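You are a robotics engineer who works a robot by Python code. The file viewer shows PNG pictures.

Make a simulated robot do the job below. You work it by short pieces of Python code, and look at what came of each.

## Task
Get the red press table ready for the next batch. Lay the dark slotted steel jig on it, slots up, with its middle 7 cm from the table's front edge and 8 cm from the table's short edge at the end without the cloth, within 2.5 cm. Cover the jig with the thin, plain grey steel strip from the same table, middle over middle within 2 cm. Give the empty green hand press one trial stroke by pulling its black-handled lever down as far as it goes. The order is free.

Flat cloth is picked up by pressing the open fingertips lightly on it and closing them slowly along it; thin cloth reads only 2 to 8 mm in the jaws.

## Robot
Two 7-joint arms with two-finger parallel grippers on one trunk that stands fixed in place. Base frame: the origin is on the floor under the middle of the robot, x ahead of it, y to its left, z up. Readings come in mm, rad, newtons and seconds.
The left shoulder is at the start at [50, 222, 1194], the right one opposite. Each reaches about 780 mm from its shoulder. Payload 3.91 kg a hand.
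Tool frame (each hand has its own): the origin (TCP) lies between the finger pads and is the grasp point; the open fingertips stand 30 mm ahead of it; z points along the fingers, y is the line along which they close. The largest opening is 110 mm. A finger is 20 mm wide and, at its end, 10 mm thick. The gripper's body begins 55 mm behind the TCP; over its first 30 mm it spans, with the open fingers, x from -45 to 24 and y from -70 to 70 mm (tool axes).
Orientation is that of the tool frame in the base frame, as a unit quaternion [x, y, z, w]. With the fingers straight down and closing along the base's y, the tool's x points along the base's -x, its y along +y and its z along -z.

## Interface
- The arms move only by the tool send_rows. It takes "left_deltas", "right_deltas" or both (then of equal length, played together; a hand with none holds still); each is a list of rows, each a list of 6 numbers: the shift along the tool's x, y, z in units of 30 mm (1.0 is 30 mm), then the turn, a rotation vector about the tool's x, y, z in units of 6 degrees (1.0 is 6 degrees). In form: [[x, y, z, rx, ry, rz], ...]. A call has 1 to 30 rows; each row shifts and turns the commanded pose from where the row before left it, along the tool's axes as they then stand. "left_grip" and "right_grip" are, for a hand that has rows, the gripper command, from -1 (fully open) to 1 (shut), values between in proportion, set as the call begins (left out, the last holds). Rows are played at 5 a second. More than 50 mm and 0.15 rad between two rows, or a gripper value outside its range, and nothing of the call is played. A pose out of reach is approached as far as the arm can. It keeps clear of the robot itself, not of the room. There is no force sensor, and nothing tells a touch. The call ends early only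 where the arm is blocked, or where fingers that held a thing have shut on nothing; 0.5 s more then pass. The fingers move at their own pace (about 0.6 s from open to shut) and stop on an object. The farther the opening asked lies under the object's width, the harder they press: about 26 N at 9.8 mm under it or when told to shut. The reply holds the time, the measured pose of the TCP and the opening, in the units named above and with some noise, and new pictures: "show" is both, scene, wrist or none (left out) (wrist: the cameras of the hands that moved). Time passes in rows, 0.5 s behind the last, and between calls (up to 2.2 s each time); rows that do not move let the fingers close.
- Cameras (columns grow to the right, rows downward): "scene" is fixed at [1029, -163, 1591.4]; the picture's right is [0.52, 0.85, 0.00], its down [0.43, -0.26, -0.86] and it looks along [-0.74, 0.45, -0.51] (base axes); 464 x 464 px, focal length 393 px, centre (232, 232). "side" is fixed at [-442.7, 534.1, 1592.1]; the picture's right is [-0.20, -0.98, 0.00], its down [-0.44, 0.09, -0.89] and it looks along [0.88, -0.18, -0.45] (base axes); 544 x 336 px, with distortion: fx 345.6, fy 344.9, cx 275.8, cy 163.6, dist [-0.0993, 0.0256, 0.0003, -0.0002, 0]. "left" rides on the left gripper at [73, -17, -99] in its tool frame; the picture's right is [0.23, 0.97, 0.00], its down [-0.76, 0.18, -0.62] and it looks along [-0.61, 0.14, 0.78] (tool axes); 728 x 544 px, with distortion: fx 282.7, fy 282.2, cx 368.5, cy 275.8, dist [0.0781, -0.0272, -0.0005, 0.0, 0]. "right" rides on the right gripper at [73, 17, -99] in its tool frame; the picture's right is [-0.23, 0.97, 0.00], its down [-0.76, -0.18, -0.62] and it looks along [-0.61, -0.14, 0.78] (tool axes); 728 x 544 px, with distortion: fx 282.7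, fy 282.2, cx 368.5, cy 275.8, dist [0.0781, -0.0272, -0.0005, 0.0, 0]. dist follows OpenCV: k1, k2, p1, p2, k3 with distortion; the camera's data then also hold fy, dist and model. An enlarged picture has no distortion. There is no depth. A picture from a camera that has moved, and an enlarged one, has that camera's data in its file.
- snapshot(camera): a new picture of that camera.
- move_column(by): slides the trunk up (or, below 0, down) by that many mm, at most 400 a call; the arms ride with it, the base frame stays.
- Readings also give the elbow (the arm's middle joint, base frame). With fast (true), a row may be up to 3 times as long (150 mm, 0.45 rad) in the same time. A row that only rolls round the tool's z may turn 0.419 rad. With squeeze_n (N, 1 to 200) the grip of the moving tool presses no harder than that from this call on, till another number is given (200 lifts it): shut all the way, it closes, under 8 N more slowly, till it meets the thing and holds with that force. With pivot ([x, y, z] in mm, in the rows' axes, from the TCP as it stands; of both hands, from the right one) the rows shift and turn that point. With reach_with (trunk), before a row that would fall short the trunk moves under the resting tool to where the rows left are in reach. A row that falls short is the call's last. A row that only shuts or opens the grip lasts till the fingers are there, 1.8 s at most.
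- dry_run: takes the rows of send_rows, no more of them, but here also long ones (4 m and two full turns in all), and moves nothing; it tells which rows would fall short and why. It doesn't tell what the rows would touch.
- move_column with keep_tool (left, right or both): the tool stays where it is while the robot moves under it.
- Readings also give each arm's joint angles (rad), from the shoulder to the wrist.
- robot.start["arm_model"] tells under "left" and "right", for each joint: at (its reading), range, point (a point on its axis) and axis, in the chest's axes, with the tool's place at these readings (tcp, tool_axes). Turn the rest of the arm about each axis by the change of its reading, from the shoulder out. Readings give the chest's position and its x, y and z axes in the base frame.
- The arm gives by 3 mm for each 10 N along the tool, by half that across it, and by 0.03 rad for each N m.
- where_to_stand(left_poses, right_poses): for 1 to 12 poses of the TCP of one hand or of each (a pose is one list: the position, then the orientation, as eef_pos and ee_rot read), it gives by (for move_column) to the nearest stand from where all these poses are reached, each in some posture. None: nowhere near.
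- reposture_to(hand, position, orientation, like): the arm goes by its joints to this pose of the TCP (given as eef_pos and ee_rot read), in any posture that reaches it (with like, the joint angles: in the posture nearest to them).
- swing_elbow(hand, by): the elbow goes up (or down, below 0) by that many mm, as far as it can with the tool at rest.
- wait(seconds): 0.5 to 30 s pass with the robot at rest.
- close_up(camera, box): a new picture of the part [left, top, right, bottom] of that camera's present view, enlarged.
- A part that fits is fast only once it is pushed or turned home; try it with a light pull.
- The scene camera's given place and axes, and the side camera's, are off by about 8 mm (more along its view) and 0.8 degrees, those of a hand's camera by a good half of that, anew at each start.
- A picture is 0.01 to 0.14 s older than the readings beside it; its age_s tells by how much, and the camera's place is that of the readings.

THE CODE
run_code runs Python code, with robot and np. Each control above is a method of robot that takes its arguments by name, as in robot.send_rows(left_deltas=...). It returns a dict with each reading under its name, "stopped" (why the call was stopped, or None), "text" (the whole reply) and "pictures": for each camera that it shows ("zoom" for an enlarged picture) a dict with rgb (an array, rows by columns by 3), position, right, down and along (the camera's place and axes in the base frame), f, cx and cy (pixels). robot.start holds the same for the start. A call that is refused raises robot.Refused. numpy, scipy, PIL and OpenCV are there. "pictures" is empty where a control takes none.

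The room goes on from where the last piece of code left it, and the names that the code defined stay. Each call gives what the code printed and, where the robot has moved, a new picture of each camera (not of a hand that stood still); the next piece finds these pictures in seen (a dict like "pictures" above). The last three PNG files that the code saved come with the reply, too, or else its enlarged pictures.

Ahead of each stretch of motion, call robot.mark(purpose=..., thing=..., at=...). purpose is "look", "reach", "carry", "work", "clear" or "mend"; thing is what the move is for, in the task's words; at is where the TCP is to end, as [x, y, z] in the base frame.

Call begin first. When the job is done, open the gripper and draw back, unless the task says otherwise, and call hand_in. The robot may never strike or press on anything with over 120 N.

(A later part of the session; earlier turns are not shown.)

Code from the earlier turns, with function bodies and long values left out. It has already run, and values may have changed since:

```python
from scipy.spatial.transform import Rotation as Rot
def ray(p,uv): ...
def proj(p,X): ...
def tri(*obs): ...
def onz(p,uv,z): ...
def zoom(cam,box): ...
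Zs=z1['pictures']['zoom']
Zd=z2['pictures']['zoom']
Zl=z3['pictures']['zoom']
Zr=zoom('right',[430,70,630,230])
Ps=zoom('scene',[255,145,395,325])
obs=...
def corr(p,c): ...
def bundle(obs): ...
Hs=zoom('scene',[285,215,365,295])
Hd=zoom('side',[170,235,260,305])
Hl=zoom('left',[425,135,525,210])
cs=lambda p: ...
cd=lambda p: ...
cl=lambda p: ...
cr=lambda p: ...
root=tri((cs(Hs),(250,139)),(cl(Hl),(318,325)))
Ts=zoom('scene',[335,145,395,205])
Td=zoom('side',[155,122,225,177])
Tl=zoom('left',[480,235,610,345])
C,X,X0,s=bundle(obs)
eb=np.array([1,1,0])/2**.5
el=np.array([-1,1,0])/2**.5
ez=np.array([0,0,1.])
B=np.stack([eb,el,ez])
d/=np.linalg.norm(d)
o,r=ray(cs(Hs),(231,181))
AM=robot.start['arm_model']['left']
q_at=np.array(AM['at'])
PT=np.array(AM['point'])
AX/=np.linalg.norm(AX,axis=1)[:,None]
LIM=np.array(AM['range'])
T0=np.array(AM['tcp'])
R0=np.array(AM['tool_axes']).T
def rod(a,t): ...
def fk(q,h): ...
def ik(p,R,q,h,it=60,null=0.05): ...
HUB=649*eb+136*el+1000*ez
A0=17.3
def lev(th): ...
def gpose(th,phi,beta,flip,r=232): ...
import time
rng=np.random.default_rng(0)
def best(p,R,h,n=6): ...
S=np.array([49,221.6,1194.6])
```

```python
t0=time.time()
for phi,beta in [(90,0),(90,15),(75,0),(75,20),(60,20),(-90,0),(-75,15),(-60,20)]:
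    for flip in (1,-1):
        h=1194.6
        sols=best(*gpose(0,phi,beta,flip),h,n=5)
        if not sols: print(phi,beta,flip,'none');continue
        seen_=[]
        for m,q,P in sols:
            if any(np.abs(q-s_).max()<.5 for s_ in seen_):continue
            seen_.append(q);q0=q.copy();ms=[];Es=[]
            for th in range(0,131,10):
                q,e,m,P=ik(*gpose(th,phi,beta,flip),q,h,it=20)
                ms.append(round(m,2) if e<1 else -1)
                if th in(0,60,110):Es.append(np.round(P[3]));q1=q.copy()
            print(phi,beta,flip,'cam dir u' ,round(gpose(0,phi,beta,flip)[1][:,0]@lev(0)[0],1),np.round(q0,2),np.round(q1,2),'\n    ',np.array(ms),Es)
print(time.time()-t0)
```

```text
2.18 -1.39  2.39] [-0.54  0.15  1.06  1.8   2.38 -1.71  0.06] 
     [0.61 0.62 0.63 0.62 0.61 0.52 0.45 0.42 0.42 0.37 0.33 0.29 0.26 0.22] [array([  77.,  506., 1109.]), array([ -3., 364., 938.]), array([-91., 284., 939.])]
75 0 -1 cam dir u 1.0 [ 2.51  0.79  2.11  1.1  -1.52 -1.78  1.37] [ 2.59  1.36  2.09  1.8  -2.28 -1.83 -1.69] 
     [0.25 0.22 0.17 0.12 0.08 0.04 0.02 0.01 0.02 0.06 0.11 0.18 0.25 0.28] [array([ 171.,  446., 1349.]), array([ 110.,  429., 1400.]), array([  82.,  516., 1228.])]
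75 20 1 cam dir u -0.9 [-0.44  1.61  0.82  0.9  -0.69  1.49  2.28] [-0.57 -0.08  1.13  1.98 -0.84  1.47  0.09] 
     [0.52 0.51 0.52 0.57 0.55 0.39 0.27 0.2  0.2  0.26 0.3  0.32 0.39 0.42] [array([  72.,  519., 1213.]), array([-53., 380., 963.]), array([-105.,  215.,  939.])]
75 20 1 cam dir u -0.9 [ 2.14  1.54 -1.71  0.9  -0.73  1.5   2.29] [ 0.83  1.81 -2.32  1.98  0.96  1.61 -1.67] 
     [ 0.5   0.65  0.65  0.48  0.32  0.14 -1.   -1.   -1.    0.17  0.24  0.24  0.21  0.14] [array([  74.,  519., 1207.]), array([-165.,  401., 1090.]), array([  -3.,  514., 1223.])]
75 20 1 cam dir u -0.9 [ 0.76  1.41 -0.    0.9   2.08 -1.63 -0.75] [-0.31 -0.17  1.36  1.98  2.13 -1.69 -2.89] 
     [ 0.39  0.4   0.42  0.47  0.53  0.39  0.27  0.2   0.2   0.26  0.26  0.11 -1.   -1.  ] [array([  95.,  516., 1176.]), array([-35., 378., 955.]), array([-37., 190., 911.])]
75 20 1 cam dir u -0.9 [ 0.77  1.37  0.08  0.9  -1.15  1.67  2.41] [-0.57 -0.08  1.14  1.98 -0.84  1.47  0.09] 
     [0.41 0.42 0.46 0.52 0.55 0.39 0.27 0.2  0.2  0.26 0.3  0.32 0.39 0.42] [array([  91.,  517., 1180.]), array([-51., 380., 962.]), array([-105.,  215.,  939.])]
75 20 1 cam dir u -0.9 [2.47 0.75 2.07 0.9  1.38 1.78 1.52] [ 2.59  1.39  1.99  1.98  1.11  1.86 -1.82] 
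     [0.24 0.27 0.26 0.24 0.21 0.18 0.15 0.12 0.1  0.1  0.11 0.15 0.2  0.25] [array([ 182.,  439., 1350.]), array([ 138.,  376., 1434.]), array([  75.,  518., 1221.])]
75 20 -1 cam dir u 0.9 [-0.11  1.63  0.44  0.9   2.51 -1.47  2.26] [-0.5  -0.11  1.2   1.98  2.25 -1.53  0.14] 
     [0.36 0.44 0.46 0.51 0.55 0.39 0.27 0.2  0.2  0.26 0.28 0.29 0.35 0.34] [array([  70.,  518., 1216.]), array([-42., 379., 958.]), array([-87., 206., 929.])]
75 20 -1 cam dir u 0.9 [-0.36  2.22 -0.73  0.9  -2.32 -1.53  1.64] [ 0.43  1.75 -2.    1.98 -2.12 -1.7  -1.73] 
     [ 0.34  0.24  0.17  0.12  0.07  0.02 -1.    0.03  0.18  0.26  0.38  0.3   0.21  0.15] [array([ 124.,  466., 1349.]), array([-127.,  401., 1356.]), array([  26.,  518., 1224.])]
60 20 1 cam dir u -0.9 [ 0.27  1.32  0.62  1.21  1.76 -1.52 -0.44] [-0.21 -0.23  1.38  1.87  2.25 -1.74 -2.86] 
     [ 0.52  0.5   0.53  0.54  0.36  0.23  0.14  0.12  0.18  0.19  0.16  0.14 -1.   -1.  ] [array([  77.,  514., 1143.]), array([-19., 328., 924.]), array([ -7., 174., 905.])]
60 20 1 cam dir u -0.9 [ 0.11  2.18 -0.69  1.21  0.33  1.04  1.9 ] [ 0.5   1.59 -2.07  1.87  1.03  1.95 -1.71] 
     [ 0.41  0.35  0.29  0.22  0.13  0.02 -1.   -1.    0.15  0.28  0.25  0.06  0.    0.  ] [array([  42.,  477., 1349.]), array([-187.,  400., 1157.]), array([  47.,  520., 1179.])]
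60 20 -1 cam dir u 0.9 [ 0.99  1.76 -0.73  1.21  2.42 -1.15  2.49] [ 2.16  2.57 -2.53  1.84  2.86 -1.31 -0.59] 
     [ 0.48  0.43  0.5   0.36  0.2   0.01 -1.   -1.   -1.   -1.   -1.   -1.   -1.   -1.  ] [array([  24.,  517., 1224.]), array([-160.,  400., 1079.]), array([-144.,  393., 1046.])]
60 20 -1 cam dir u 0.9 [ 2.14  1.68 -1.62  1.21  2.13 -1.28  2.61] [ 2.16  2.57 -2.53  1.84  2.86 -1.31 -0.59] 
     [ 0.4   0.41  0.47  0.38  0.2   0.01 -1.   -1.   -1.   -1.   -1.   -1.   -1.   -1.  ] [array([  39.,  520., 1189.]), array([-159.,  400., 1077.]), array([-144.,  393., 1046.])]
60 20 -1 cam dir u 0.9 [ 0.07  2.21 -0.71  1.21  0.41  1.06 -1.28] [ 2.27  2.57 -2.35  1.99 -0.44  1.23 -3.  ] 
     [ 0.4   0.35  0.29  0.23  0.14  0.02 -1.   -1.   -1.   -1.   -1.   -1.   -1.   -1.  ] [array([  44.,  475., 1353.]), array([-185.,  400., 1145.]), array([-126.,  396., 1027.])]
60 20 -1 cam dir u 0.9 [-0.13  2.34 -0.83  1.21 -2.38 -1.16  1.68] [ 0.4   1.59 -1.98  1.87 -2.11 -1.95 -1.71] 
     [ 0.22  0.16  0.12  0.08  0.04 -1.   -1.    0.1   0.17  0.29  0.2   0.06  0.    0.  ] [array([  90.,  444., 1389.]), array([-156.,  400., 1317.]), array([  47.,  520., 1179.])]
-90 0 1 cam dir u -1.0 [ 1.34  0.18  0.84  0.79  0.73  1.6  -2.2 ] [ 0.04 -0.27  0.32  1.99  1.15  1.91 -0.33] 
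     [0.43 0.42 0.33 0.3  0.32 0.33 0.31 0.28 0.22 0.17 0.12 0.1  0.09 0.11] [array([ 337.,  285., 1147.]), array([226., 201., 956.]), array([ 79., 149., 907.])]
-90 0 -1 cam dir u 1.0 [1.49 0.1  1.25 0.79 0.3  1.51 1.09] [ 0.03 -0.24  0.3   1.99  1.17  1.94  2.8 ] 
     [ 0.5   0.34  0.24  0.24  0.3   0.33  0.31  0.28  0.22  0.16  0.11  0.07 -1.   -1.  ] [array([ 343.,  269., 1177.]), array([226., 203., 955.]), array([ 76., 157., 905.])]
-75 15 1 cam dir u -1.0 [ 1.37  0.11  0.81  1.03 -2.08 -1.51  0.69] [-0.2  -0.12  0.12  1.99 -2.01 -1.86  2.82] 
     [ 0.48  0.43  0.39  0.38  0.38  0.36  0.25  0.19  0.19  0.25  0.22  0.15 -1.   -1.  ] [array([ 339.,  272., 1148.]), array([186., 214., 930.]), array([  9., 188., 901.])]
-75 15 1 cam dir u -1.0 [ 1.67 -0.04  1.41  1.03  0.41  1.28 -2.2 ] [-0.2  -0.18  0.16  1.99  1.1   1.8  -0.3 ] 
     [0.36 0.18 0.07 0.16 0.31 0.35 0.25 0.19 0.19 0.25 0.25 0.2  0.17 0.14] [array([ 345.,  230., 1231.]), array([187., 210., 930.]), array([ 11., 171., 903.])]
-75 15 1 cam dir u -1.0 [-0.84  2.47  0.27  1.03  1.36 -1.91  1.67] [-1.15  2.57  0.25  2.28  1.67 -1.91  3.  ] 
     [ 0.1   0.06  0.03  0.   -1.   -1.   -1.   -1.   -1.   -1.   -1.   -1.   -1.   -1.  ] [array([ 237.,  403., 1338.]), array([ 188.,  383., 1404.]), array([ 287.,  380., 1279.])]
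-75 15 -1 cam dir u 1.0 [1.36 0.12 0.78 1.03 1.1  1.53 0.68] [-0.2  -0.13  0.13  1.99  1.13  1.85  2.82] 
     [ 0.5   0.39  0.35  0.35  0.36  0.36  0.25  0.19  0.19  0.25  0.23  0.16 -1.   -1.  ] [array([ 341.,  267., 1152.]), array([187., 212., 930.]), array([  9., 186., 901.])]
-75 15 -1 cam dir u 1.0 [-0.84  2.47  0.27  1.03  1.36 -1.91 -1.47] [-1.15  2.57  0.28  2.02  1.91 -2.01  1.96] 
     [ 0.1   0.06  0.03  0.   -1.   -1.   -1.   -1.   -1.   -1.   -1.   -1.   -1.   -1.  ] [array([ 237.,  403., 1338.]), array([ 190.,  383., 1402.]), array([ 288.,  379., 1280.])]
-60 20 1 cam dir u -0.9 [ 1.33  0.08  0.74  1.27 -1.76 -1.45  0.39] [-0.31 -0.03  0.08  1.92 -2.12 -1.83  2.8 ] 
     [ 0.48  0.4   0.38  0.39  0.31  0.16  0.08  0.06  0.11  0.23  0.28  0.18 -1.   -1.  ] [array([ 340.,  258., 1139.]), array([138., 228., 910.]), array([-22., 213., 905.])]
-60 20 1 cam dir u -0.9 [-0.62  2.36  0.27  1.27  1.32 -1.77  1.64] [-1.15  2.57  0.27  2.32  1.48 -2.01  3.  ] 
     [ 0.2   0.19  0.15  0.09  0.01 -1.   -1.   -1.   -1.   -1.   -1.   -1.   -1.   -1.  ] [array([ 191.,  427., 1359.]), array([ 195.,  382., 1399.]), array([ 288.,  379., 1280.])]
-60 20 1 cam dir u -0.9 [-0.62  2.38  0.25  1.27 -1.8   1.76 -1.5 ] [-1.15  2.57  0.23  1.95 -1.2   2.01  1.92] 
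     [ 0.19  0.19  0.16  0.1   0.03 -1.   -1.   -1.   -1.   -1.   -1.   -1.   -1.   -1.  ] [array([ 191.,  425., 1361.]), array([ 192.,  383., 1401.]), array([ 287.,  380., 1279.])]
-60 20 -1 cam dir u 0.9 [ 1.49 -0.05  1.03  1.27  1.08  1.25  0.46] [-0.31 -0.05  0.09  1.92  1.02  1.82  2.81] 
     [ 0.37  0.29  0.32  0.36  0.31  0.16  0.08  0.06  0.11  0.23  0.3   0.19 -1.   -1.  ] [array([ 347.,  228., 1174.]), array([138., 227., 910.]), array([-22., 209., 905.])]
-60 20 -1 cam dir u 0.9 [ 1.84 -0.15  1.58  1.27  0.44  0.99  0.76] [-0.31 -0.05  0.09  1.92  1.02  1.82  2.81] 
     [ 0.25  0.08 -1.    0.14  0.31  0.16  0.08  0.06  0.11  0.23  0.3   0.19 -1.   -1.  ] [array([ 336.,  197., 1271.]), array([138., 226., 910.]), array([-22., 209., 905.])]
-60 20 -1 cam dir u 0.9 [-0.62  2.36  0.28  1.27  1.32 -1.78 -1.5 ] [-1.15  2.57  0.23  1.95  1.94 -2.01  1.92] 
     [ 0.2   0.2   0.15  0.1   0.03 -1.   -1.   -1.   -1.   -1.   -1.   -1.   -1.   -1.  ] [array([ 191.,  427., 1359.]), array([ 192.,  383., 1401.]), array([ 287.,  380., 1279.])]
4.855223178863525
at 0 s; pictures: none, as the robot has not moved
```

```python
from scipy.spatial.transform import Slerp
from scipy.interpolate import CubicSpline, PchipInterpolator
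def rows_from(p0,R0_,poses):
    rows=[];p,R=p0,R0_
    for p1,R1 in poses:
        rows.append(list(R.T@(p1-p)/30)+list(np.degrees(Rot.from_matrix(R.T@R1).as_rotvec())/6));p,R=p1,R1
    return [[float(v) for v in r] for r in rows]
def pose_of(r):return np.array(r['left_eef_pos'],float),Rot.from_quat(r['left_ee_rot']).as_matrix()
def track(poses,q,h,verbose=True,it=12):
    for i,(p,R) in enumerate(poses):
        qn,e,m,P=ik(p,R,q,h,it=it)
        if verbose:print(i,np.round(B@p),np.round(qn,2),'e%.0f m%.2f dq%.2f'%(e,m,np.abs(qn-q).max()),np.round(P[3]))
        q=qn
    return q
st=robot.start;pS,RS=pose_of(st)
for phi,beta in[(90,0),(90,15),(80,10),(75,0)]:
  for flip in (1,-1):
    pg,Rg=gpose(0,phi,beta,flip)
    print(phi,beta,flip,'rot',np.degrees(Rot.from_matrix(RS.T@Rg).magnitude()))
    sl=Slerp([0,1],Rot.from_matrix([RS,Rg]));pre=pg-70*Rg[:,2]
    poses=[(pS+(pre-pS)*s,sl(s).as_matrix()) for s in np.linspace(0,1,21)[1:]]+[(pg,Rg)]+[gpose(t,phi,beta,flip) for t in range(10,131,10)]
    q=np.array(st['left_joint angles']);ms=[]
    for i,(p,R) in enumerate(poses):
        q,e,m,P=ik(p,R,q,1194.6,it=14);ms.append(round(m,2) if e<1 else -1)
        if i in (20,26,31):print('   ',np.round(q,2),np.round(P[3]))
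    print(np.array(ms))
    poses=[(pS+(pre-pS)*s,sl(s).as_matrix()) for s in np.linspace(0,1,5)[1:]]+[(pg,Rg)]+[gpose(t,phi,beta,flip) for t in range(10,131,10)]
    print(robot.dry_run(left_deltas=rows_from(pS,RS,poses))['text'])
```

```text
90 0 1 rot 93.31175873589845
    [ 2.97 -0.17 -1.32  0.03  1.23 -1.78 -2.83] [  94.  151. 1481.]
    [ 2.97 -0.4  -0.    0.03  2.51 -2.01 -3.  ] [  77.  107. 1469.]
    [ 2.97 -0.4  -0.14  0.03  2.33 -2.01 -3.  ] [  77.  103. 1467.]
[ 0.05  0.11  0.16  0.2   0.24  0.28  0.31  0.33  0.34  0.36  0.38  0.41  0.43  0.42  0.36  0.29  0.22  0.15  0.18 -1.   -1.   -1.   -1.   -1.
 -1.   -1.   -1.   -1.   -1.   -1.   -1.   -1.   -1.   -1.  ]
left hand would fall short: row 4, 17, 18 (row 4: joint 6 at its end (1 is at the shoulder); short by 6.0 mm and 0.035 rad; another posture of the arm reaches the last pose; with reach_with the robot looks for a place from which the rows are in reach)
90 0 -1 rot 160.4296784610338
    [-1.15  1.66  1.27  0.65  2.86 -1.61  1.93] [  94.  516. 1208.]
    [-0.31  0.63  1.32  1.94  2.28 -1.6   1.62] [-17. 413. 975.]
    [-0.58  0.18  1.13  1.93  2.21 -1.69  0.15] [-103.  294.  948.]
[-1.   -1.   -1.   -1.   -1.   -1.   -1.   -1.   -1.   -1.   -1.   -1.   -1.   -1.   -1.   -1.   -1.   -1.   -1.   -1.   -1.    0.04  0.35  0.49
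  0.47  0.44  0.4   0.37  0.35  0.33  0.32  0.32  0.32  0.33]
left hand would fall short: row 1, 2, 3, 4, 5, 6, 7 (row 1: joint 2, 5, 6 at its end (1 is at the shoulder); short by 22.0 mm and 0.209 rad; another posture of the arm reaches the last pose; with reach_with the robot looks for a place from which the rows are in reach)
90 15 1 rot 81.16904412762236
    [-1.12  1.82  1.23  0.42  2.86 -1.81 -1.17] [ 135.  505. 1229.]
    [-0.41  0.66  1.43  2.07  2.11 -1.55 -1.4 ] [-38. 419. 988.]
    [-0.42 -0.05  1.32  2.06  2.03 -1.68 -2.89] [-68. 225. 920.]
[ 0.04  0.09  0.13  0.17  0.2   0.23  0.25  0.27  0.28  0.29  0.29  0.29  0.28  0.27  0.25  0.23  0.18  0.04 -1.   -1.   -1.    0.27  0.44  0.45
  0.45  0.45  0.44  0.34  0.28  0.29  0.35  0.11 -1.   -1.  ]
left hand would fall short: row 4, 5, 17, 18 (row 4: joint 5 at its end (1 is at the shoulder); short by 31.0 mm and 0.157 rad; another posture of the arm reaches the last pose; with reach_with the robot looks for a place from which the rows are in reach)
90 15 -1 rot 155.01378735133554
    [-1.12  1.82  1.23  0.42  2.86 -1.81  1.97] [ 135.  505. 1229.]
    [-0.43  0.66  1.43  2.07  2.12 -1.54  1.74] [-41. 419. 990.]
    [-0.53 -0.02  1.24  2.06  2.09 -1.58  0.2 ] [-96. 234. 934.]
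[-1.   -1.   -1.   -1.   -1.   -1.   -1.   -1.   -1.   -1.   -1.   -1.   -1.   -1.   -1.   -1.   -1.   -1.   -1.   -1.   -1.    0.27  0.45  0.45
  0.46  0.46  0.44  0.34  0.28  0.29  0.35  0.38  0.38  0.41]
left hand would fall short: row 1, 2, 3, 4, 5, 6 (row 1: joint 2, 5, 6 at its end (1 is at the shoulder); short by 16.0 mm and 0.14 rad; another posture of the arm reaches the last pose; with reach_with the robot looks for a place from which the rows are in reach)
80 10 1 rot 79.8694529385945
    [ 1.19  1.57 -0.89  0.88  2.69 -1.45 -1.  ] [  67.  519. 1201.]
    [ 2.31  2.55 -1.73  2.11  2.43 -1.13 -1.7 ] [-124.  404. 1034.]
    [ 2.25  2.57 -2.22  2.    2.49 -1.31 -3.  ] [-130.  397. 1033.]
[ 0.05  0.1   0.14  0.19  0.23  0.26  0.29  0.32  0.34  0.36  0.37  0.38  0.4   0.42  0.43  0.43  0.42  0.39  0.36  0.28  0.17  0.04  0.14  0.28
  0.34  0.18  0.02 -1.   -1.   -1.   -1.   -1.   -1.   -1.  ]
left hand would fall short: row 17, 18 (row 17: joint 6, 7 at its end (1 is at the shoulder); short by 12.0 mm and 0.052 rad; another posture of the arm reaches the last pose; with reach_with the robot looks for a place from which the rows are in reach)
80 10 -1 rot 163.58601166357485
    [-0.55  1.57  0.85  0.88  2.68 -1.45  2.14] [  68.  519. 1200.]
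    [-0.32  0.52  1.41  2.11  2.1  -1.48  1.74] [-26. 387. 958.]
    [-0.49  0.01  1.19  1.93  2.23 -1.66  0.16] [-83. 243. 928.]
[-1.   -1.   -1.   -1.   -1.   -1.   -1.   -1.   -1.   -1.   -1.   -1.   -1.   -1.   -1.   -1.    0.03  0.12  0.2   0.25  0.18  0.54  0.57  0.57
  0.57  0.51  0.4   0.34  0.33  0.37  0.38  0.35  0.32  0.29]
left hand would fall short: row 1, 2, 3, 4, 5 (row 1: joint 5, 6 at its end (1 is at the shoulder); short by 10.0 mm and 0.105 rad; another posture of the arm reaches the last pose; with reach_with the robot looks for a place from which the rows are in reach)
75 0 1 rot 86.50712635544555
    [ 2.24  1.72 -1.92  1.1   2.73 -1.2  -0.99] [  33.  519. 1173.]
    [ 2.37  2.57 -1.83  2.06  2.59 -1.12 -1.86] [-114.  400. 1020.]
    [ 2.4   2.57 -2.22  1.86  2.51 -1.53 -3.  ] [-105.  397. 1009.]
[ 0.05  0.11  0.16  0.21  0.26  0.3   0.34  0.37  0.4   0.44  0.48  0.54  0.58  0.54  0.49  0.44  0.39  0.34  0.28  0.21  0.13  0.27  0.36  0.38
  0.24  0.1  -1.   -1.   -1.   -1.   -1.   -1.   -1.   -1.  ]
left hand would fall short: row 17, 18 (row 17: joint 6, 7 at its end (1 is at the shoulder); short by 20.0 mm and 0.087 rad; another posture of the arm reaches the last pose; with reach_with the robot looks for a place from which the rows are in reach)
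75 0 -1 rot 169.7234423229451
    [-0.02  1.28  0.73  1.1   2.3  -1.33  2.34] [  63.  511. 1123.]
    [-0.2   0.43  1.37  2.06  2.17 -1.49  1.68] [  2. 363. 936.]
    [-0.48  0.12  1.1   1.8   2.34 -1.76  0.1 ] [-80. 276. 931.]
[-1.   -1.   -1.   -1.   -1.   -1.   -1.   -1.   -1.   -1.   -1.   -1.   -1.    0.04  0.11  0.18  0.26  0.32  0.39  0.46  0.56  0.66  0.66  0.64
  0.61  0.52  0.45  0.42  0.39  0.33  0.29  0.25  0.22  0.19]
left hand would fall short: row 1, 2, 3 (row 1: joint 5, 6 at its end (1 is at the shoulder); short by 10.0 mm and 0.087 rad; another posture of the arm reaches the last pose; with reach_with the robot looks for a place from which the rows are in reach)
at 0 s; pictures: scene, side
```

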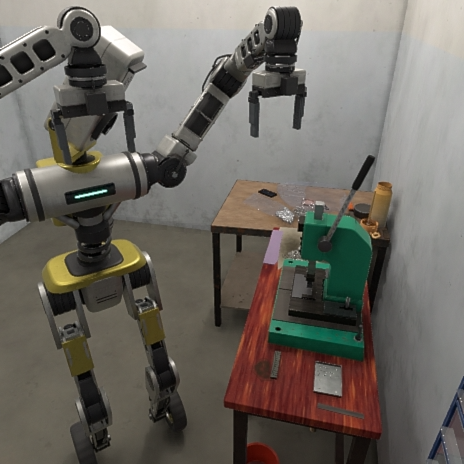

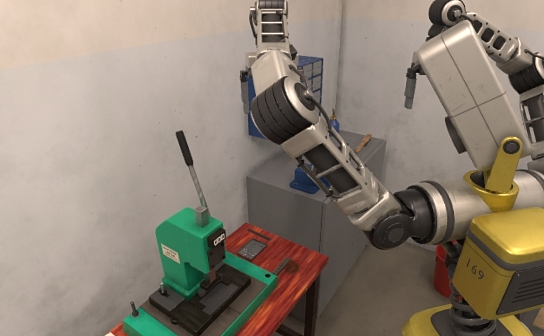

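```python
Gs=zoom('scene',[285,258,335,308])
Gd=zoom('side',[185,265,245,315])
Gl=zoom('left',[415,60,515,150])
```

```text
at 0 s; pictures: 028_zoom.png, 029_zoom.png, 030_zoom.png
```

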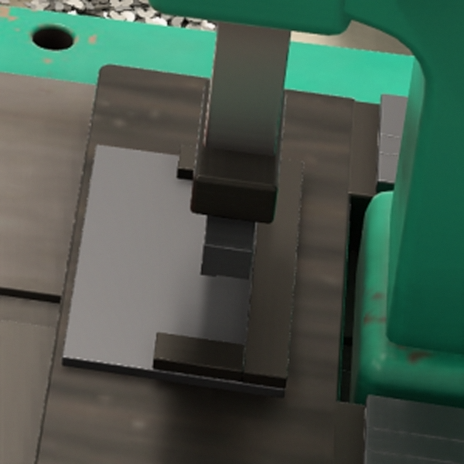

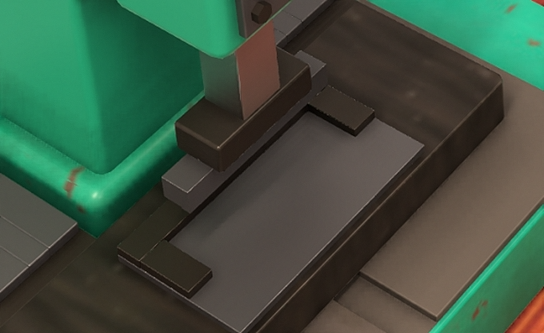

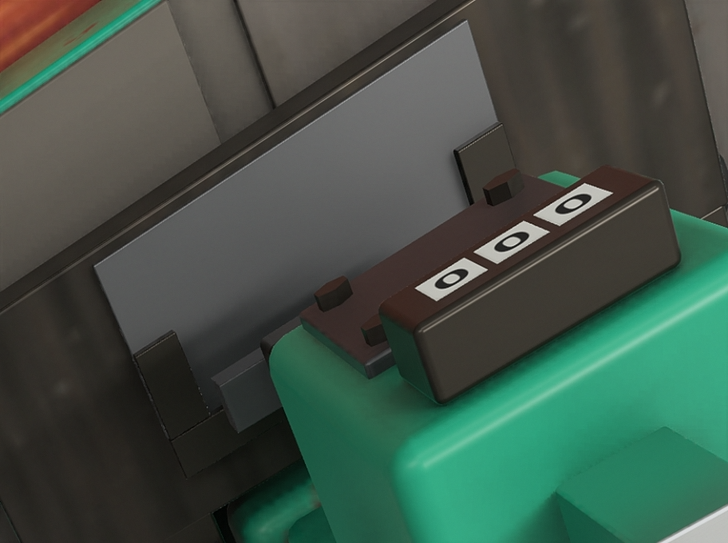

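```python
for n,o in {'plate':[(cs(Gs),(63,359)),(cd(Gd),(425,145)),(cl(Gl),(95,266))],
 'punch top':[(cs(Gs),(204,246)),(cd(Gd),(326,64)),(cl(Gl),(220,388))],
 'punch bot':[(cs(Gs),(201,274)),(cd(Gd),(328,82)),(cl(Gl),(212,377))],
 'counter top near':[(cl(Gl),(416,330)),(cs(Hs),(78,40))],
 'counter top far':[(cl(Gl),(662,182)),(cd(Hd),(266,27))],
 'head corner':[(cl(Gl),(405,465)),(cs(Hs),(112,54))],
 'ram corner':[(cl(Hl),(612,127)),(cs(Ps),(207,154))],
 }.items():
    P,e=tri(*o);print(n,B@P,np.round(e,1))
for h in (1240,1194.6,1140,1080):
  for phi,beta in[(80,10),(85,5),(85,15),(75,15)]:
    flip=1
    q=np.array([0.4,1.5,0.2,0.9,2.1,-1.6,-0.75]);q,e,m,P=ik(*gpose(0,phi,beta,flip),q,h);ms=[];q7=[]
    for th in range(0,141,10):
        q,e,m,P=ik(*gpose(th,phi,beta,flip),q,h,it=20);ms.append(round(m,2) if e<1 else -1)
    print(h,phi,beta,np.array(ms))
```

```text
plate [569.04  129.664 799.879] [0.3 0.3 0.5]
punch top [611.433 146.492 841.876] [0.6 0.5 0.8]
punch bot [611.081 146.485 830.308] [0.2 0.3 0.3]
counter top near [ 566.441  165.864 1046.26 ] [0.9 0.9]
counter top far [ 566.406  216.96  1039.704] [1.6 1.6]
head corner [ 586.603  154.064 1048.175] [2. 2.]
ram corner [ 609.233  180.477 1099.116] [0. 0.]
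1240 80 10 [ 0.41  0.46  0.49  0.51  0.53  0.52  0.43  0.39  0.4   0.39  0.23 -1.   -1.   -1.   -1.  ]
1240 85 5 [ 0.34  0.42  0.44  0.46  0.47  0.47  0.46  0.43  0.4   0.35  0.22 -1.   -1.   -1.   -1.  ]
1240 85 15 [ 0.28  0.4   0.42  0.46  0.49  0.51  0.41  0.35  0.34  0.39  0.25 -1.   -1.   -1.   -1.  ]
1240 75 15 [ 0.46  0.49  0.52  0.55  0.56  0.42  0.34  0.31  0.34  0.33  0.24 -1.   -1.   -1.   -1.  ]
1194.6 80 10 [ 0.39  0.44  0.46  0.48  0.51  0.51  0.4   0.34  0.33  0.37  0.34  0.09 -1.   -1.   -1.  ]
1194.6 85 5 [ 0.33  0.41  0.43  0.45  0.46  0.47  0.46  0.42  0.39  0.37  0.31  0.09 -1.   -1.   -1.  ]
1194.6 85 15 [ 0.24  0.09  0.18  0.33  0.4   0.23  0.07 -1.   -1.   -1.   -1.   -1.   -1.   -1.   -1.  ]
1194.6 75 15 [ 0.44  0.45  0.47  0.51  0.55  0.42  0.31  0.26  0.26  0.32  0.31  0.1  -1.   -1.   -1.  ]
1140 80 10 [ 0.34  0.14  0.22  0.35  0.44  0.29  0.12 -1.   -1.   -1.   -1.   -1.   -1.   -1.   -1.  ]
1140 85 5 [ 0.3   0.42  0.4   0.41  0.43  0.45  0.46  0.39  0.34  0.33  0.34  0.27  0.   -1.   -1.  ]
1140 85 15 [ 0.16  0.38  0.25  0.33  0.43  0.35  0.18  0.01 -1.   -1.   -1.   -1.   -1.   -1.   -1.  ]
1140 75 15 [ 0.37  0.29  0.33  0.44  0.41  0.25  0.07 -1.   -1.   -1.   -1.   -1.   -1.   -1.   -1.  ]
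1080 80 10 [ 0.24  0.46  0.34  0.35  0.42  0.43  0.28  0.12 -1.   -1.   -1.   -1.   -1.   -1.   -1.  ]
1080 85 5 [ 0.22  0.44  0.18  0.23  0.32  0.38  0.33  0.18  0.02 -1.   -1.   -1.   -1.   -1.   -1.  ]
1080 85 15 [-1.    0.15  0.39  0.32  0.38  0.46  0.34  0.17 -1.   -1.   -1.   -1.   -1.   -1.   -1.  ]
1080 75 15 [ 0.39  0.49  0.51  0.51  0.52  0.52  0.37  0.25  0.18  0.16  0.2   0.3   0.23 -1.   -1.  ]
at 0 s; pictures: none, as the robot has not moved
```

```python
def boxpts(x,y,z,s=10):
    g=[np.linspace(a,b,max(2,int((b-a)/s)+1)) for a,b in (x,y,z)]
    P=np.stack(np.meshgrid(*g),-1).reshape(-1,3)
    lo=P.min(0);hi=P.max(0);return P[((P==lo)|(P==hi)).any(1)]
def handpts(w):
    return np.vstack([boxpts((-10,10),(w/2,w/2+14),(-55,30),5),boxpts((-10,10),(-w/2-14,-w/2),(-55,30),5),boxpts((-45,24),(-70,70),(-85,-55)),boxpts((-48,45),(-75,75),(-130,-85)),boxpts((48,98),(-42,8),(-130,-80)),boxpts((-45,45),(-45,45),(-235,-130))])
def dseg(P,a,b):
    t=np.clip((P-a)@(b-a)/((b-a)@(b-a)),0,1);return np.linalg.norm(P-a-t[:,None]*(b-a),axis=1)
def dbox(P,lo,hi):
    Q=P@B.T;return np.linalg.norm(np.maximum(0,np.maximum(np.array(lo)-Q,Q-np.array(hi))),axis=1)
OB={'head':((562,148,900),(790,236,1053)),'ram':((607,178,1040),(633,205,1102)),'col':((655,140,790),(800,245,1040)),'hub':((628,118,978),(670,150,1022)),
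    'base':((515,-5,720),(787,390,770)),'bolster':((562,65,760),(770,320,812)),'bolt':((755,0,760),(780,25,830)),'tray':((657,-150,720),(728,-47,732)),'wall':((870,-1000,0),(1000,1000,2500))}
def clear(p,R,w=110,th=0):
    P=handpts(w)@R.T+p;d={k:dbox(P,*v).min() for k,v in OB.items()}
    if th is not None:d['lever']=dseg(P,HUB,HUB+278*lev(th)[0]).min()-11
    k=min(d,key=d.get);return k,round(d[k])
def bez(P,s):
    P=[np.array(p,float) for p in P]
    while len(P)>1:P=[a+(b-a)*s for a,b in zip(P[:-1],P[1:])]
    return P[0]
def timed(f,vmax=35,wmax=7.5,ramp=(2,3),n=None):
    ss=np.linspace(0,1,401);ps=[f(s) for s in ss]
    c=np.r_[0,np.cumsum([max(np.linalg.norm(b[0]-a[0])/vmax,np.degrees(Rot.from_matrix(a[1].T@b[1]).magnitude())/wmax,1e-9) for a,b in zip(ps[:-1],ps[1:])])]
    N=1
    while True:
        w=np.array([min(1,(i+1)/(ramp[0]+1),(N-i)/(ramp[1]+1)) for i in range(N)])
        if w.sum()>=c[-1]:break
        N+=1
    return [f(s) for s in np.interp(np.cumsum(w)/w.sum()*c[-1],c,ss)]
W=lambda b,l,z:B.T@np.array([b,l,z],float)
PHI,BETA=82,0
pg,Rg=gpose(0,PHI,BETA,-1);print(B@pg)
pre=pg-42*Rg[:,2]+18*lev(0)[0]
rv=Rot.from_matrix(RS.T@Rg).as_rotvec();a=np.linalg.norm(rv);rvl=rv/a*(a-2*np.pi);print(np.degrees(a))
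def f_app(s):
    return bez([pS,W(570,130,1365),pre-70*Rg[:,2]+45*ez,pre],s),RS@Rot.from_rotvec(rvl*(1-(1-s)**1.25)).as_matrix()
app=timed(f_app,wmax=8.2,ramp=(2,3));print(len(app))
q=track(app,np.array(st['left_joint angles']),1194.6)
print([clear(*x) for x in app])
poses=app[2::3]+[app[-1],(pg,Rg)]+[gpose(t,PHI,BETA,-1) for t in range(10,141,10)]
print(len(poses),robot.dry_run(left_deltas=rows_from(pS,RS,poses))['text'])
print([clear(*gpose(t,PHI,BETA,-1),w=22,th=None) for t in range(0,141,10)])
```

```text
[ 717.991  136.    1221.505]
165.36674503379334
27
0 [ 504.   52. 1365.] [ 0.02  2.4   0.41  1.37  2.36 -2.    0.13] e0 m0.01 dq0.04 [  64.  417. 1419.]
1 [ 508.   57. 1365.] [ 0.04  2.39  0.4   1.41  2.31 -1.97  0.05] e0 m0.03 dq0.08 [  58.  419. 1418.]
2 [ 516.   65. 1364.] [ 0.09  2.38  0.39  1.46  2.22 -1.93 -0.06] e0 m0.08 dq0.11 [  47.  422. 1416.]
3 [ 524.   74. 1363.] [ 0.15  2.36  0.36  1.52  2.14 -1.88 -0.16] e0 m0.13 dq0.10 [  36.  427. 1411.]
4 [ 532.   83. 1361.] [ 0.21  2.33  0.33  1.59  2.05 -1.83 -0.26] e0 m0.18 dq0.10 [  24.  433. 1403.]
5 [ 541.   91. 1359.] [ 0.28  2.29  0.3   1.66  1.97 -1.77 -0.36] e0 m0.24 dq0.10 [  11.  441. 1393.]
6 [ 550.  100. 1357.] [ 0.36  2.25  0.25  1.72  1.88 -1.71 -0.45] e0 m0.30 dq0.10 [  -1.  450. 1379.]
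7 [ 559.  109. 1354.] [ 0.46  2.2   0.19  1.79  1.8  -1.65 -0.56] e0 m0.36 dq0.10 [ -12.  460. 1363.]
8 [ 569.  118. 1350.] [ 0.57  2.14  0.11  1.85  1.71 -1.59 -0.67] e0 m0.42 dq0.11 [ -22.  471. 1342.]
9 [ 579.  127. 1346.] [ 0.71  2.08  0.    1.9   1.63 -1.53 -0.79] e0 m0.48 dq0.14 [ -31.  481. 1319.]
10 [ 589.  136. 1342.] [ 0.88  2.03 -0.15  1.94  1.55 -1.46 -0.92] e0 m0.53 dq0.17 [ -39.  490. 1292.]
11 [ 599.  145. 1338.] [ 1.08  2.   -0.33  1.96  1.51 -1.37 -1.07] e0 m0.55 dq0.20 [ -47.  494. 1267.]
12 [ 609.  153. 1333.] [ 1.26  2.02 -0.53  1.97  1.5  -1.25 -1.24] e0 m0.54 dq0.19 [ -59.  494. 1248.]
13 [ 619.  161. 1327.] [ 1.39  2.05 -0.69  1.96  1.52 -1.11 -1.42] e0 m0.52 dq0.18 [ -71.  492. 1232.]
14 [ 630.  168. 1322.] [ 1.5   2.07 -0.84  1.94  1.58 -0.98 -1.63] e0 m0.50 dq0.21 [ -78.  490. 1217.]
15 [ 640.  175. 1316.] [ 1.6   2.08 -0.97  1.89  1.67 -0.88 -1.88] e0 m0.49 dq0.25 [ -81.  490. 1202.]
16 [ 650.  182. 1310.] [ 1.71  2.07 -1.09  1.83  1.79 -0.83 -2.16] e0 m0.50 dq0.28 [ -78.  492. 1186.]
17 [ 660.  187. 1303.] [ 1.85  2.05 -1.21  1.75  1.92 -0.83 -2.45] e0 m0.52 dq0.29 [ -68.  495. 1168.]
18 [ 670.  192. 1296.] [ 2.02  2.02 -1.35  1.65  2.03 -0.89 -2.73] e0 m0.27 dq0.27 [ -52.  499. 1150.]
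19 [ 679.  196. 1289.] [ 2.23  1.98 -1.5   1.54  2.1  -0.99 -2.97] e0 m0.03 dq0.24 [ -31.  503. 1134.]
20 [ 688.  198. 1281.] [ 2.63  1.95 -1.74  1.42  2.06 -1.16 -3.  ] e43 m0.00 dq0.40 [   6.  505. 1112.]
21 [ 697.  199. 1274.] [ 2.97  1.94 -1.94  1.28  2.02 -1.33 -3.  ] e96 m0.00 dq0.34 [  40.  506. 1104.]
22 [ 704.  198. 1265.] [ 2.97  1.91 -2.04  1.16  2.09 -1.4  -3.  ] e194 m0.00 dq0.12 [  44.  508. 1112.]
23 [ 711.  194. 1257.] [ 2.97  1.86 -2.16  1.03  2.21 -1.45 -3.  ] e276 m0.00 dq0.13 [  48.  512. 1125.]
24 [ 715.  188. 1250.] [ 2.97  1.81 -2.27  0.94  2.31 -1.49 -3.  ] e339 m0.00 dq0.11 [  52.  514. 1137.]
25 [ 717.  182. 1244.] [ 2.97  1.78 -2.36  0.89  2.38 -1.51 -3.  ] e381 m0.00 dq0.09 [  55.  515. 1143.]
26 [ 718.  178. 1240.] [ 2.97  1.78 -2.41  0.88  2.41 -1.51 -3.  ] e402 m0.00 dq0.05 [  55.  516. 1145.]
[('lever', 179), ('lever', 172), ('lever', 163), ('lever', 156), ('lever', 150), ('lever', 145), ('lever', 140), ('lever', 135), ('lever', 132), ('lever', 127), ('lever', 123), ('lever', 119), ('lever', 105), ('lever', 91), ('lever', 79), ('lever', 68), ('lever', 59), ('lever', 52), ('lever', 48), ('lever', 47), ('lever', 47), ('lever', 48), ('lever', 48), ('lever', 48), ('lever', 47), ('lever', 46), ('lever', 45)]
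25 left hand would fall short: row 7, 8, 9, 10, 11, 12, 13, 14, 15, 16, 17, 18, 19, 20, 21, 22, 23, 24, 25 (row 7: joint 7 at its end (1 is at the shoulder); short by 5.0 mm and 0.052 rad; another posture of the arm reaches the last pose; with reach_with the robot looks for a place from which the rows are in reach)
[('wall', 79), ('ram', 86), ('ram', 81), ('ram', 77), ('ram', 76), ('ram', 78), ('ram', 84), ('head', 83), ('head', 82), ('head', 85), ('head', 91), ('head', 93), ('head', 77), ('bolster', 57), ('bolster', 21)]
at 0 s; pictures: scene, side
```

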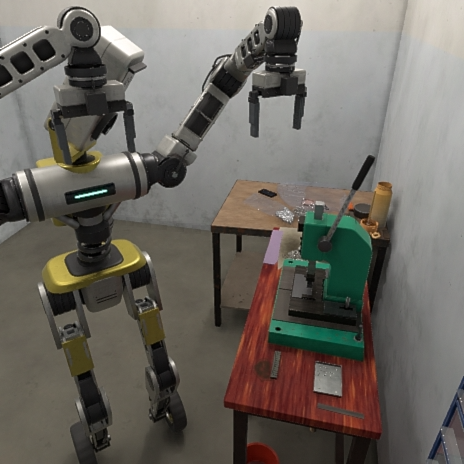

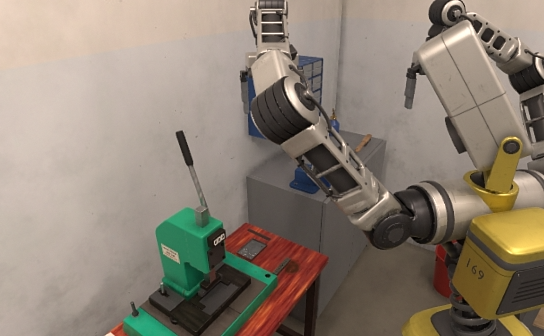

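```python
def swtw(Ra,Rb,wrap=0):
    za,zb=Ra[:,2],Rb[:,2];ax=np.cross(za,zb);an=np.arctan2(np.linalg.norm(ax),za@zb);ax=ax/max(np.linalg.norm(ax),1e-9)
    M=(rod(ax,an)@Ra).T@Rb;tw=np.arctan2(M[1,0],M[0,0])+2*np.pi*wrap
    return (lambda s,s2=None:rod(ax,an*s)@Ra@rod(ez,tw*(s if s2 is None else s2))),np.degrees(an),np.degrees(tw)
fR,an,tw=swtw(RS,Rg);print(an,tw)
def f_app(s):
    return bez([pS,W(570,130,1365),pre-70*Rg[:,2]+45*ez,pre],s),fR(1-(1-s)**1.25)
app=timed(f_app,wmax=8.2,ramp=(2,3));print(len(app))
q=track(app,np.array(st['left_joint angles']),1194.6)
print([clear(*x) for x in app])
print(robot.dry_run(left_deltas=rows_from(pS,RS,app))['text'])
poses=app[1::2]+[app[-1],(pg,Rg)]+[gpose(t,PHI,BETA,-1) for t in range(10,141,10)]
print(len(poses),robot.dry_run(left_deltas=rows_from(pS,RS,poses))['text'])
```

```text
87.62804598206267 -159.66942131448153
25
0 [ 504.   52. 1365.] [ 0.02  2.39  0.4   1.36  2.39 -2.    0.2 ] e0 m0.01 dq0.03 [  64.  420. 1417.]
1 [ 509.   58. 1365.] [ 0.04  2.36  0.38  1.35  2.39 -1.98  0.26] e0 m0.03 dq0.07 [  58.  425. 1413.]
2 [ 517.   67. 1364.] [ 0.09  2.33  0.35  1.35  2.39 -1.94  0.36] e0 m0.06 dq0.10 [  50.  433. 1405.]
3 [ 526.   76. 1362.] [ 0.13  2.29  0.31  1.34  2.39 -1.91  0.46] e0 m0.09 dq0.10 [  42.  441. 1397.]
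4 [ 535.   86. 1360.] [ 0.17  2.25  0.27  1.33  2.39 -1.88  0.55] e0 m0.12 dq0.09 [  35.  449. 1387.]
5 [ 545.   95. 1358.] [ 0.21  2.22  0.24  1.32  2.39 -1.85  0.64] e0 m0.15 dq0.09 [  30.  457. 1377.]
6 [ 555.  105. 1355.] [ 0.25  2.18  0.2   1.3   2.39 -1.83  0.73] e0 m0.18 dq0.09 [  25.  464. 1366.]
7 [ 565.  115. 1352.] [ 0.3   2.13  0.16  1.28  2.39 -1.81  0.82] e0 m0.20 dq0.09 [  21.  471. 1355.]
8 [ 576.  125. 1348.] [ 0.34  2.09  0.13  1.26  2.39 -1.78  0.91] e0 m0.22 dq0.09 [  18.  478. 1343.]
9 [ 587.  134. 1343.] [ 0.38  2.05  0.1   1.23  2.38 -1.77  1.  ] e0 m0.24 dq0.09 [  17.  485. 1331.]
10 [ 598.  144. 1338.] [ 0.42  2.    0.07  1.19  2.38 -1.75  1.09] e0 m0.26 dq0.09 [  16.  491. 1318.]
11 [ 609.  153. 1333.] [ 0.45  1.96  0.05  1.16  2.38 -1.74  1.18] e0 m0.27 dq0.09 [  17.  497. 1305.]
12 [ 620.  161. 1327.] [ 0.49  1.91  0.03  1.11  2.38 -1.73  1.27] e0 m0.28 dq0.09 [  20.  502. 1292.]
13 [ 631.  169. 1321.] [ 0.52  1.86  0.01  1.07  2.37 -1.72  1.36] e0 m0.28 dq0.09 [  24.  507. 1279.]
14 [ 643.  177. 1314.] [ 0.55  1.81  0.    1.02  2.37 -1.72  1.44] e0 m0.29 dq0.09 [  28.  511. 1266.]
15 [ 654.  184. 1307.] [ 0.58  1.77  0.01  0.97  2.36 -1.72  1.53] e0 m0.29 dq0.09 [  34.  514. 1254.]
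16 [ 664.  189. 1300.] [ 0.59  1.72  0.02  0.91  2.36 -1.72  1.61] e0 m0.29 dq0.09 [  41.  516. 1242.]
17 [ 675.  194. 1292.] [ 0.58  1.67  0.05  0.85  2.36 -1.72  1.7 ] e0 m0.29 dq0.08 [  49.  518. 1231.]
18 [ 685.  197. 1284.] [ 0.54  1.63  0.1   0.8   2.38 -1.71  1.78] e0 m0.30 dq0.08 [  55.  519. 1222.]
19 [ 694.  199. 1276.] [ 0.46  1.61  0.15  0.75  2.44 -1.69  1.85] e0 m0.31 dq0.08 [  60.  519. 1216.]
20 [ 702.  198. 1267.] [ 0.36  1.6   0.19  0.71  2.53 -1.67  1.91] e0 m0.33 dq0.10 [  64.  519. 1212.]
21 [ 710.  194. 1258.] [ 0.29  1.58  0.19  0.69  2.63 -1.63  1.98] e0 m0.23 dq0.10 [  66.  519. 1205.]
22 [ 714.  189. 1250.] [ 0.41  1.5   0.19  0.7   2.54 -1.63  2.09] e0 m0.32 dq0.12 [  74.  519. 1187.]
23 [ 717.  183. 1244.] [ 0.44  1.42  0.3   0.72  2.42 -1.63  2.19] e0 m0.37 dq0.13 [  83.  517. 1168.]
24 [ 718.  178. 1240.] [ 0.45  1.37  0.37  0.75  2.35 -1.63  2.24] e0 m0.37 dq0.07 [  88.  515. 1157.]
[('lever', 180), ('lever', 176), ('lever', 171), ('lever', 167), ('lever', 163), ('lever', 159), ('lever', 156), ('lever', 151), ('lever', 146), ('lever', 141), ('lever', 125), ('lever', 106), ('lever', 89), ('lever', 72), ('lever', 56), ('lever', 44), ('lever', 35), ('lever', 31), ('lever', 32), ('lever', 34), ('lever', 37), ('lever', 42), ('lever', 44), ('lever', 45), ('lever', 45)]
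every row is in reach
28 every row is in reach
at 0 s; pictures: scene, side
```

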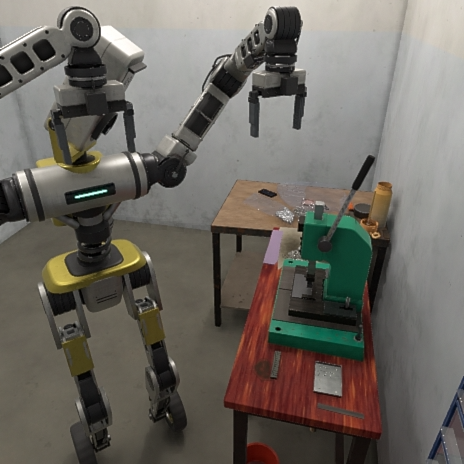

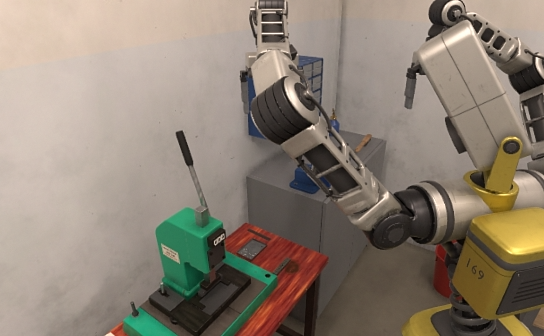

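```python
log=[]
cmd=[pS,RS]
def go(poses,grip=None,start=None,**kw):
    global last
    p0,R0_=cmd if start is None else start
    a=dict(left_deltas=rows_from(p0,R0_,poses),**kw)
    if grip is not None:a['left_grip']=grip
    r=robot.send_rows(**a);last=r;log.append(r)
    cmd[0],cmd[1]=poses[-1]
    p,R=pose_of(r)
    print('t',r['t'],'stopped',r['stopped'],'blz',B@p,'err',B@(p-cmd[0]),'rot err',B@np.degrees(Rot.from_matrix(R@cmd[1].T).as_rotvec()),'w',r['left_width'],'\n  q',r['left_joint angles'],'elbow',r['left_elbow'],'chest',r['chest position'])
    return r
L=lambda v:[round(float(x),1) for x in v]
robot.mark(purpose='reach',thing='black-handled lever of the green hand press',at=L(pg))
r=go(app,grip=-1)
```

```text
t 5.6 stopped None blz [ 717.926  175.716 1241.4  ] err [ 0.163 -1.875  0.972] rot err [0.039 0.163 0.124] w 110.2 
  q [0.428, 1.379, 0.375, 0.754, 2.363, -1.623, 2.243] elbow [91.3, 514.2, 1157.7] chest [-1.0, -0.6, 1194.6]
at 6 s; pictures: scene, left, side
```

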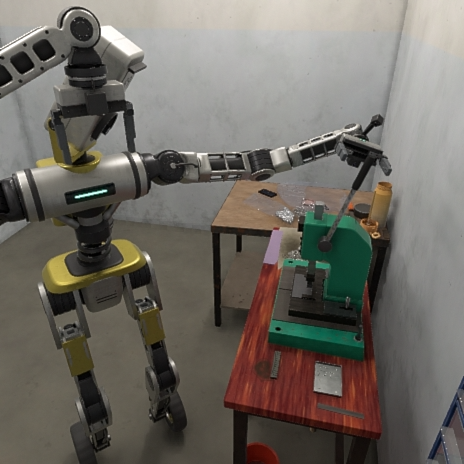

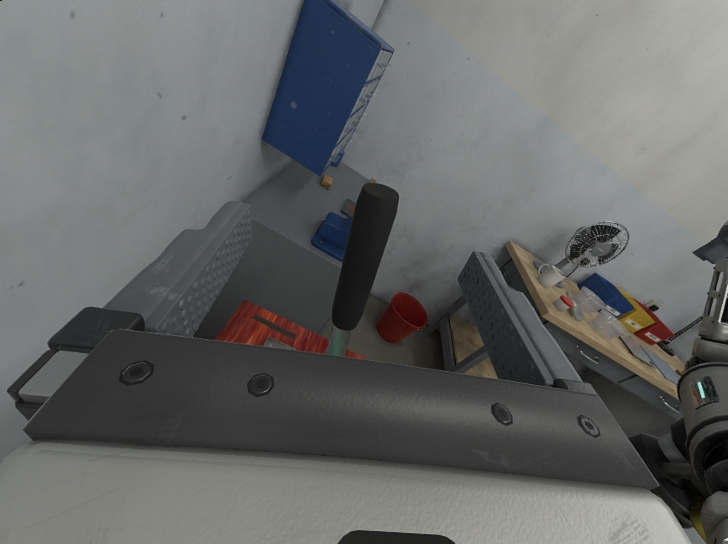

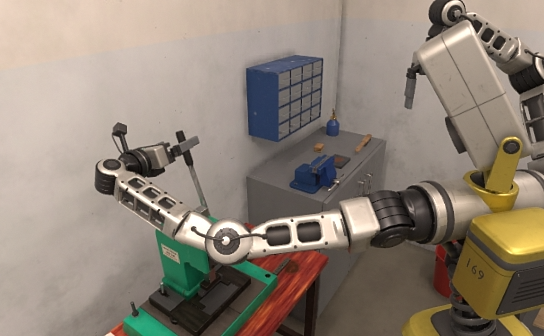

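```python
U1=zoom('left',[260,175,490,347])
U2=zoom('left',[215,285,335,375])
U3=zoom('side',[140,115,220,175])
for n in ('levtip','levh0'):print(n,proj(U1,X[n]))
for n in ('st1','st2','st3','st4','tabBR','trayD'):print(n,proj(U2,X[n]))
print({a:b for a,b in U1.items() if a!='rgb'})
```

```text
levtip [382.693   5.614]
levh0 [276.931 421.   ]
st1 [515.504 279.299]
st2 [502.188 302.186]
st3 [257.58  170.353]
st4 [272.685 148.2  ]
tabBR [212.892  64.865]
trayD [353.162 283.811]
{'position': array([ 330.3,  721.3, 1310.1]), 'right': array([-0.506, -0.698,  0.507]), 'down': array([-0.757,  0.079, -0.648]), 'along': array([ 0.412, -0.712, -0.569]), 'f': 897.6, 'cx': 343.9, 'cy': 317.3, 'age_s': 0.041}
at 6 s; pictures: 038_zoom.png, 039_zoom.png, 040_zoom.png
```

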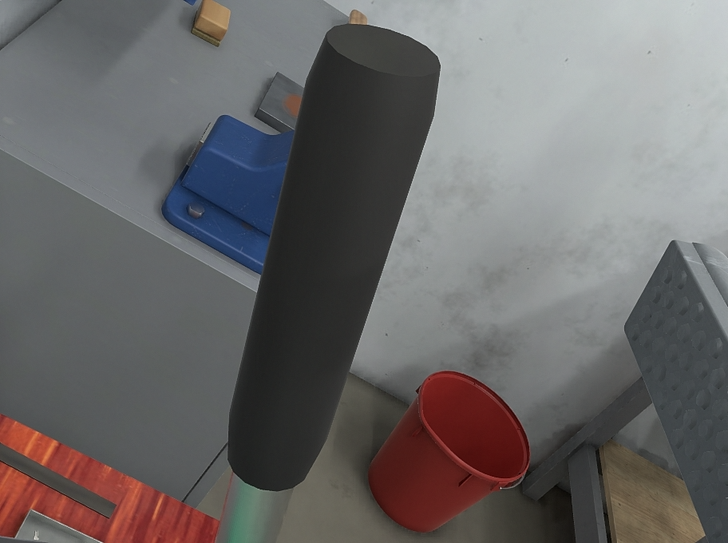

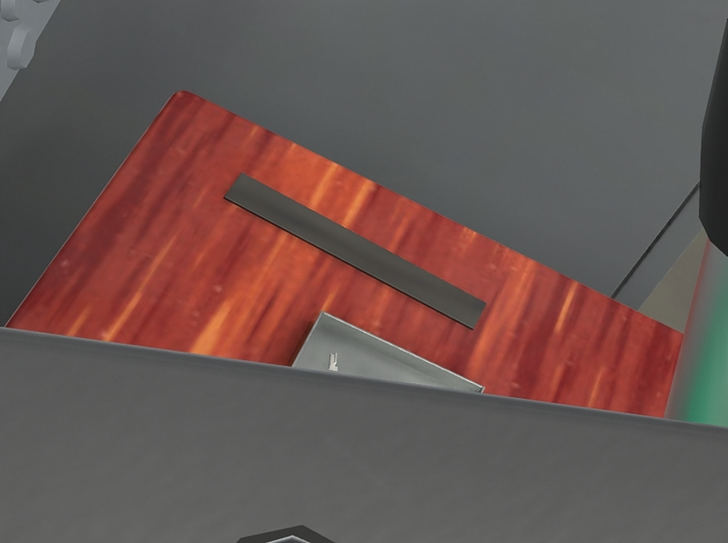

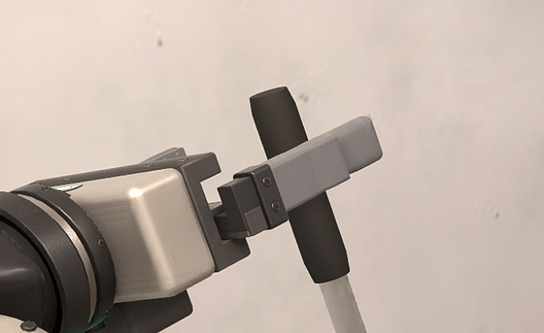

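```python
F1=zoom('left',[195,185,295,260])
F2=zoom('left',[435,240,535,315])
F3=zoom('scene',[325,120,405,200])
p1,R1=pose_of(last)
for P_,y in((F1,-55),(F2,55)):
    print(proj(P_,[p1+R1@np.array([x,y,30]) for x in(10,-10)]))
print(proj(cs(F3),[p1+R1@np.array([0,y,30]) for y in(60,-60)]))
print(proj(cd(U3),[p1+R1@np.array([x,65,30]) for x in(10,-10)]))
```

```text
[[467.52   58.373]
 [467.812 322.861]]
[[306.183  -6.064]
 [190.623 206.783]]
[[107.403 215.785]
 [364.008 299.75 ]]
[[371.89  116.816]
 [385.672 158.552]]
at 6 s; pictures: 041_zoom.png, 042_zoom.png, 043_zoom.png
```

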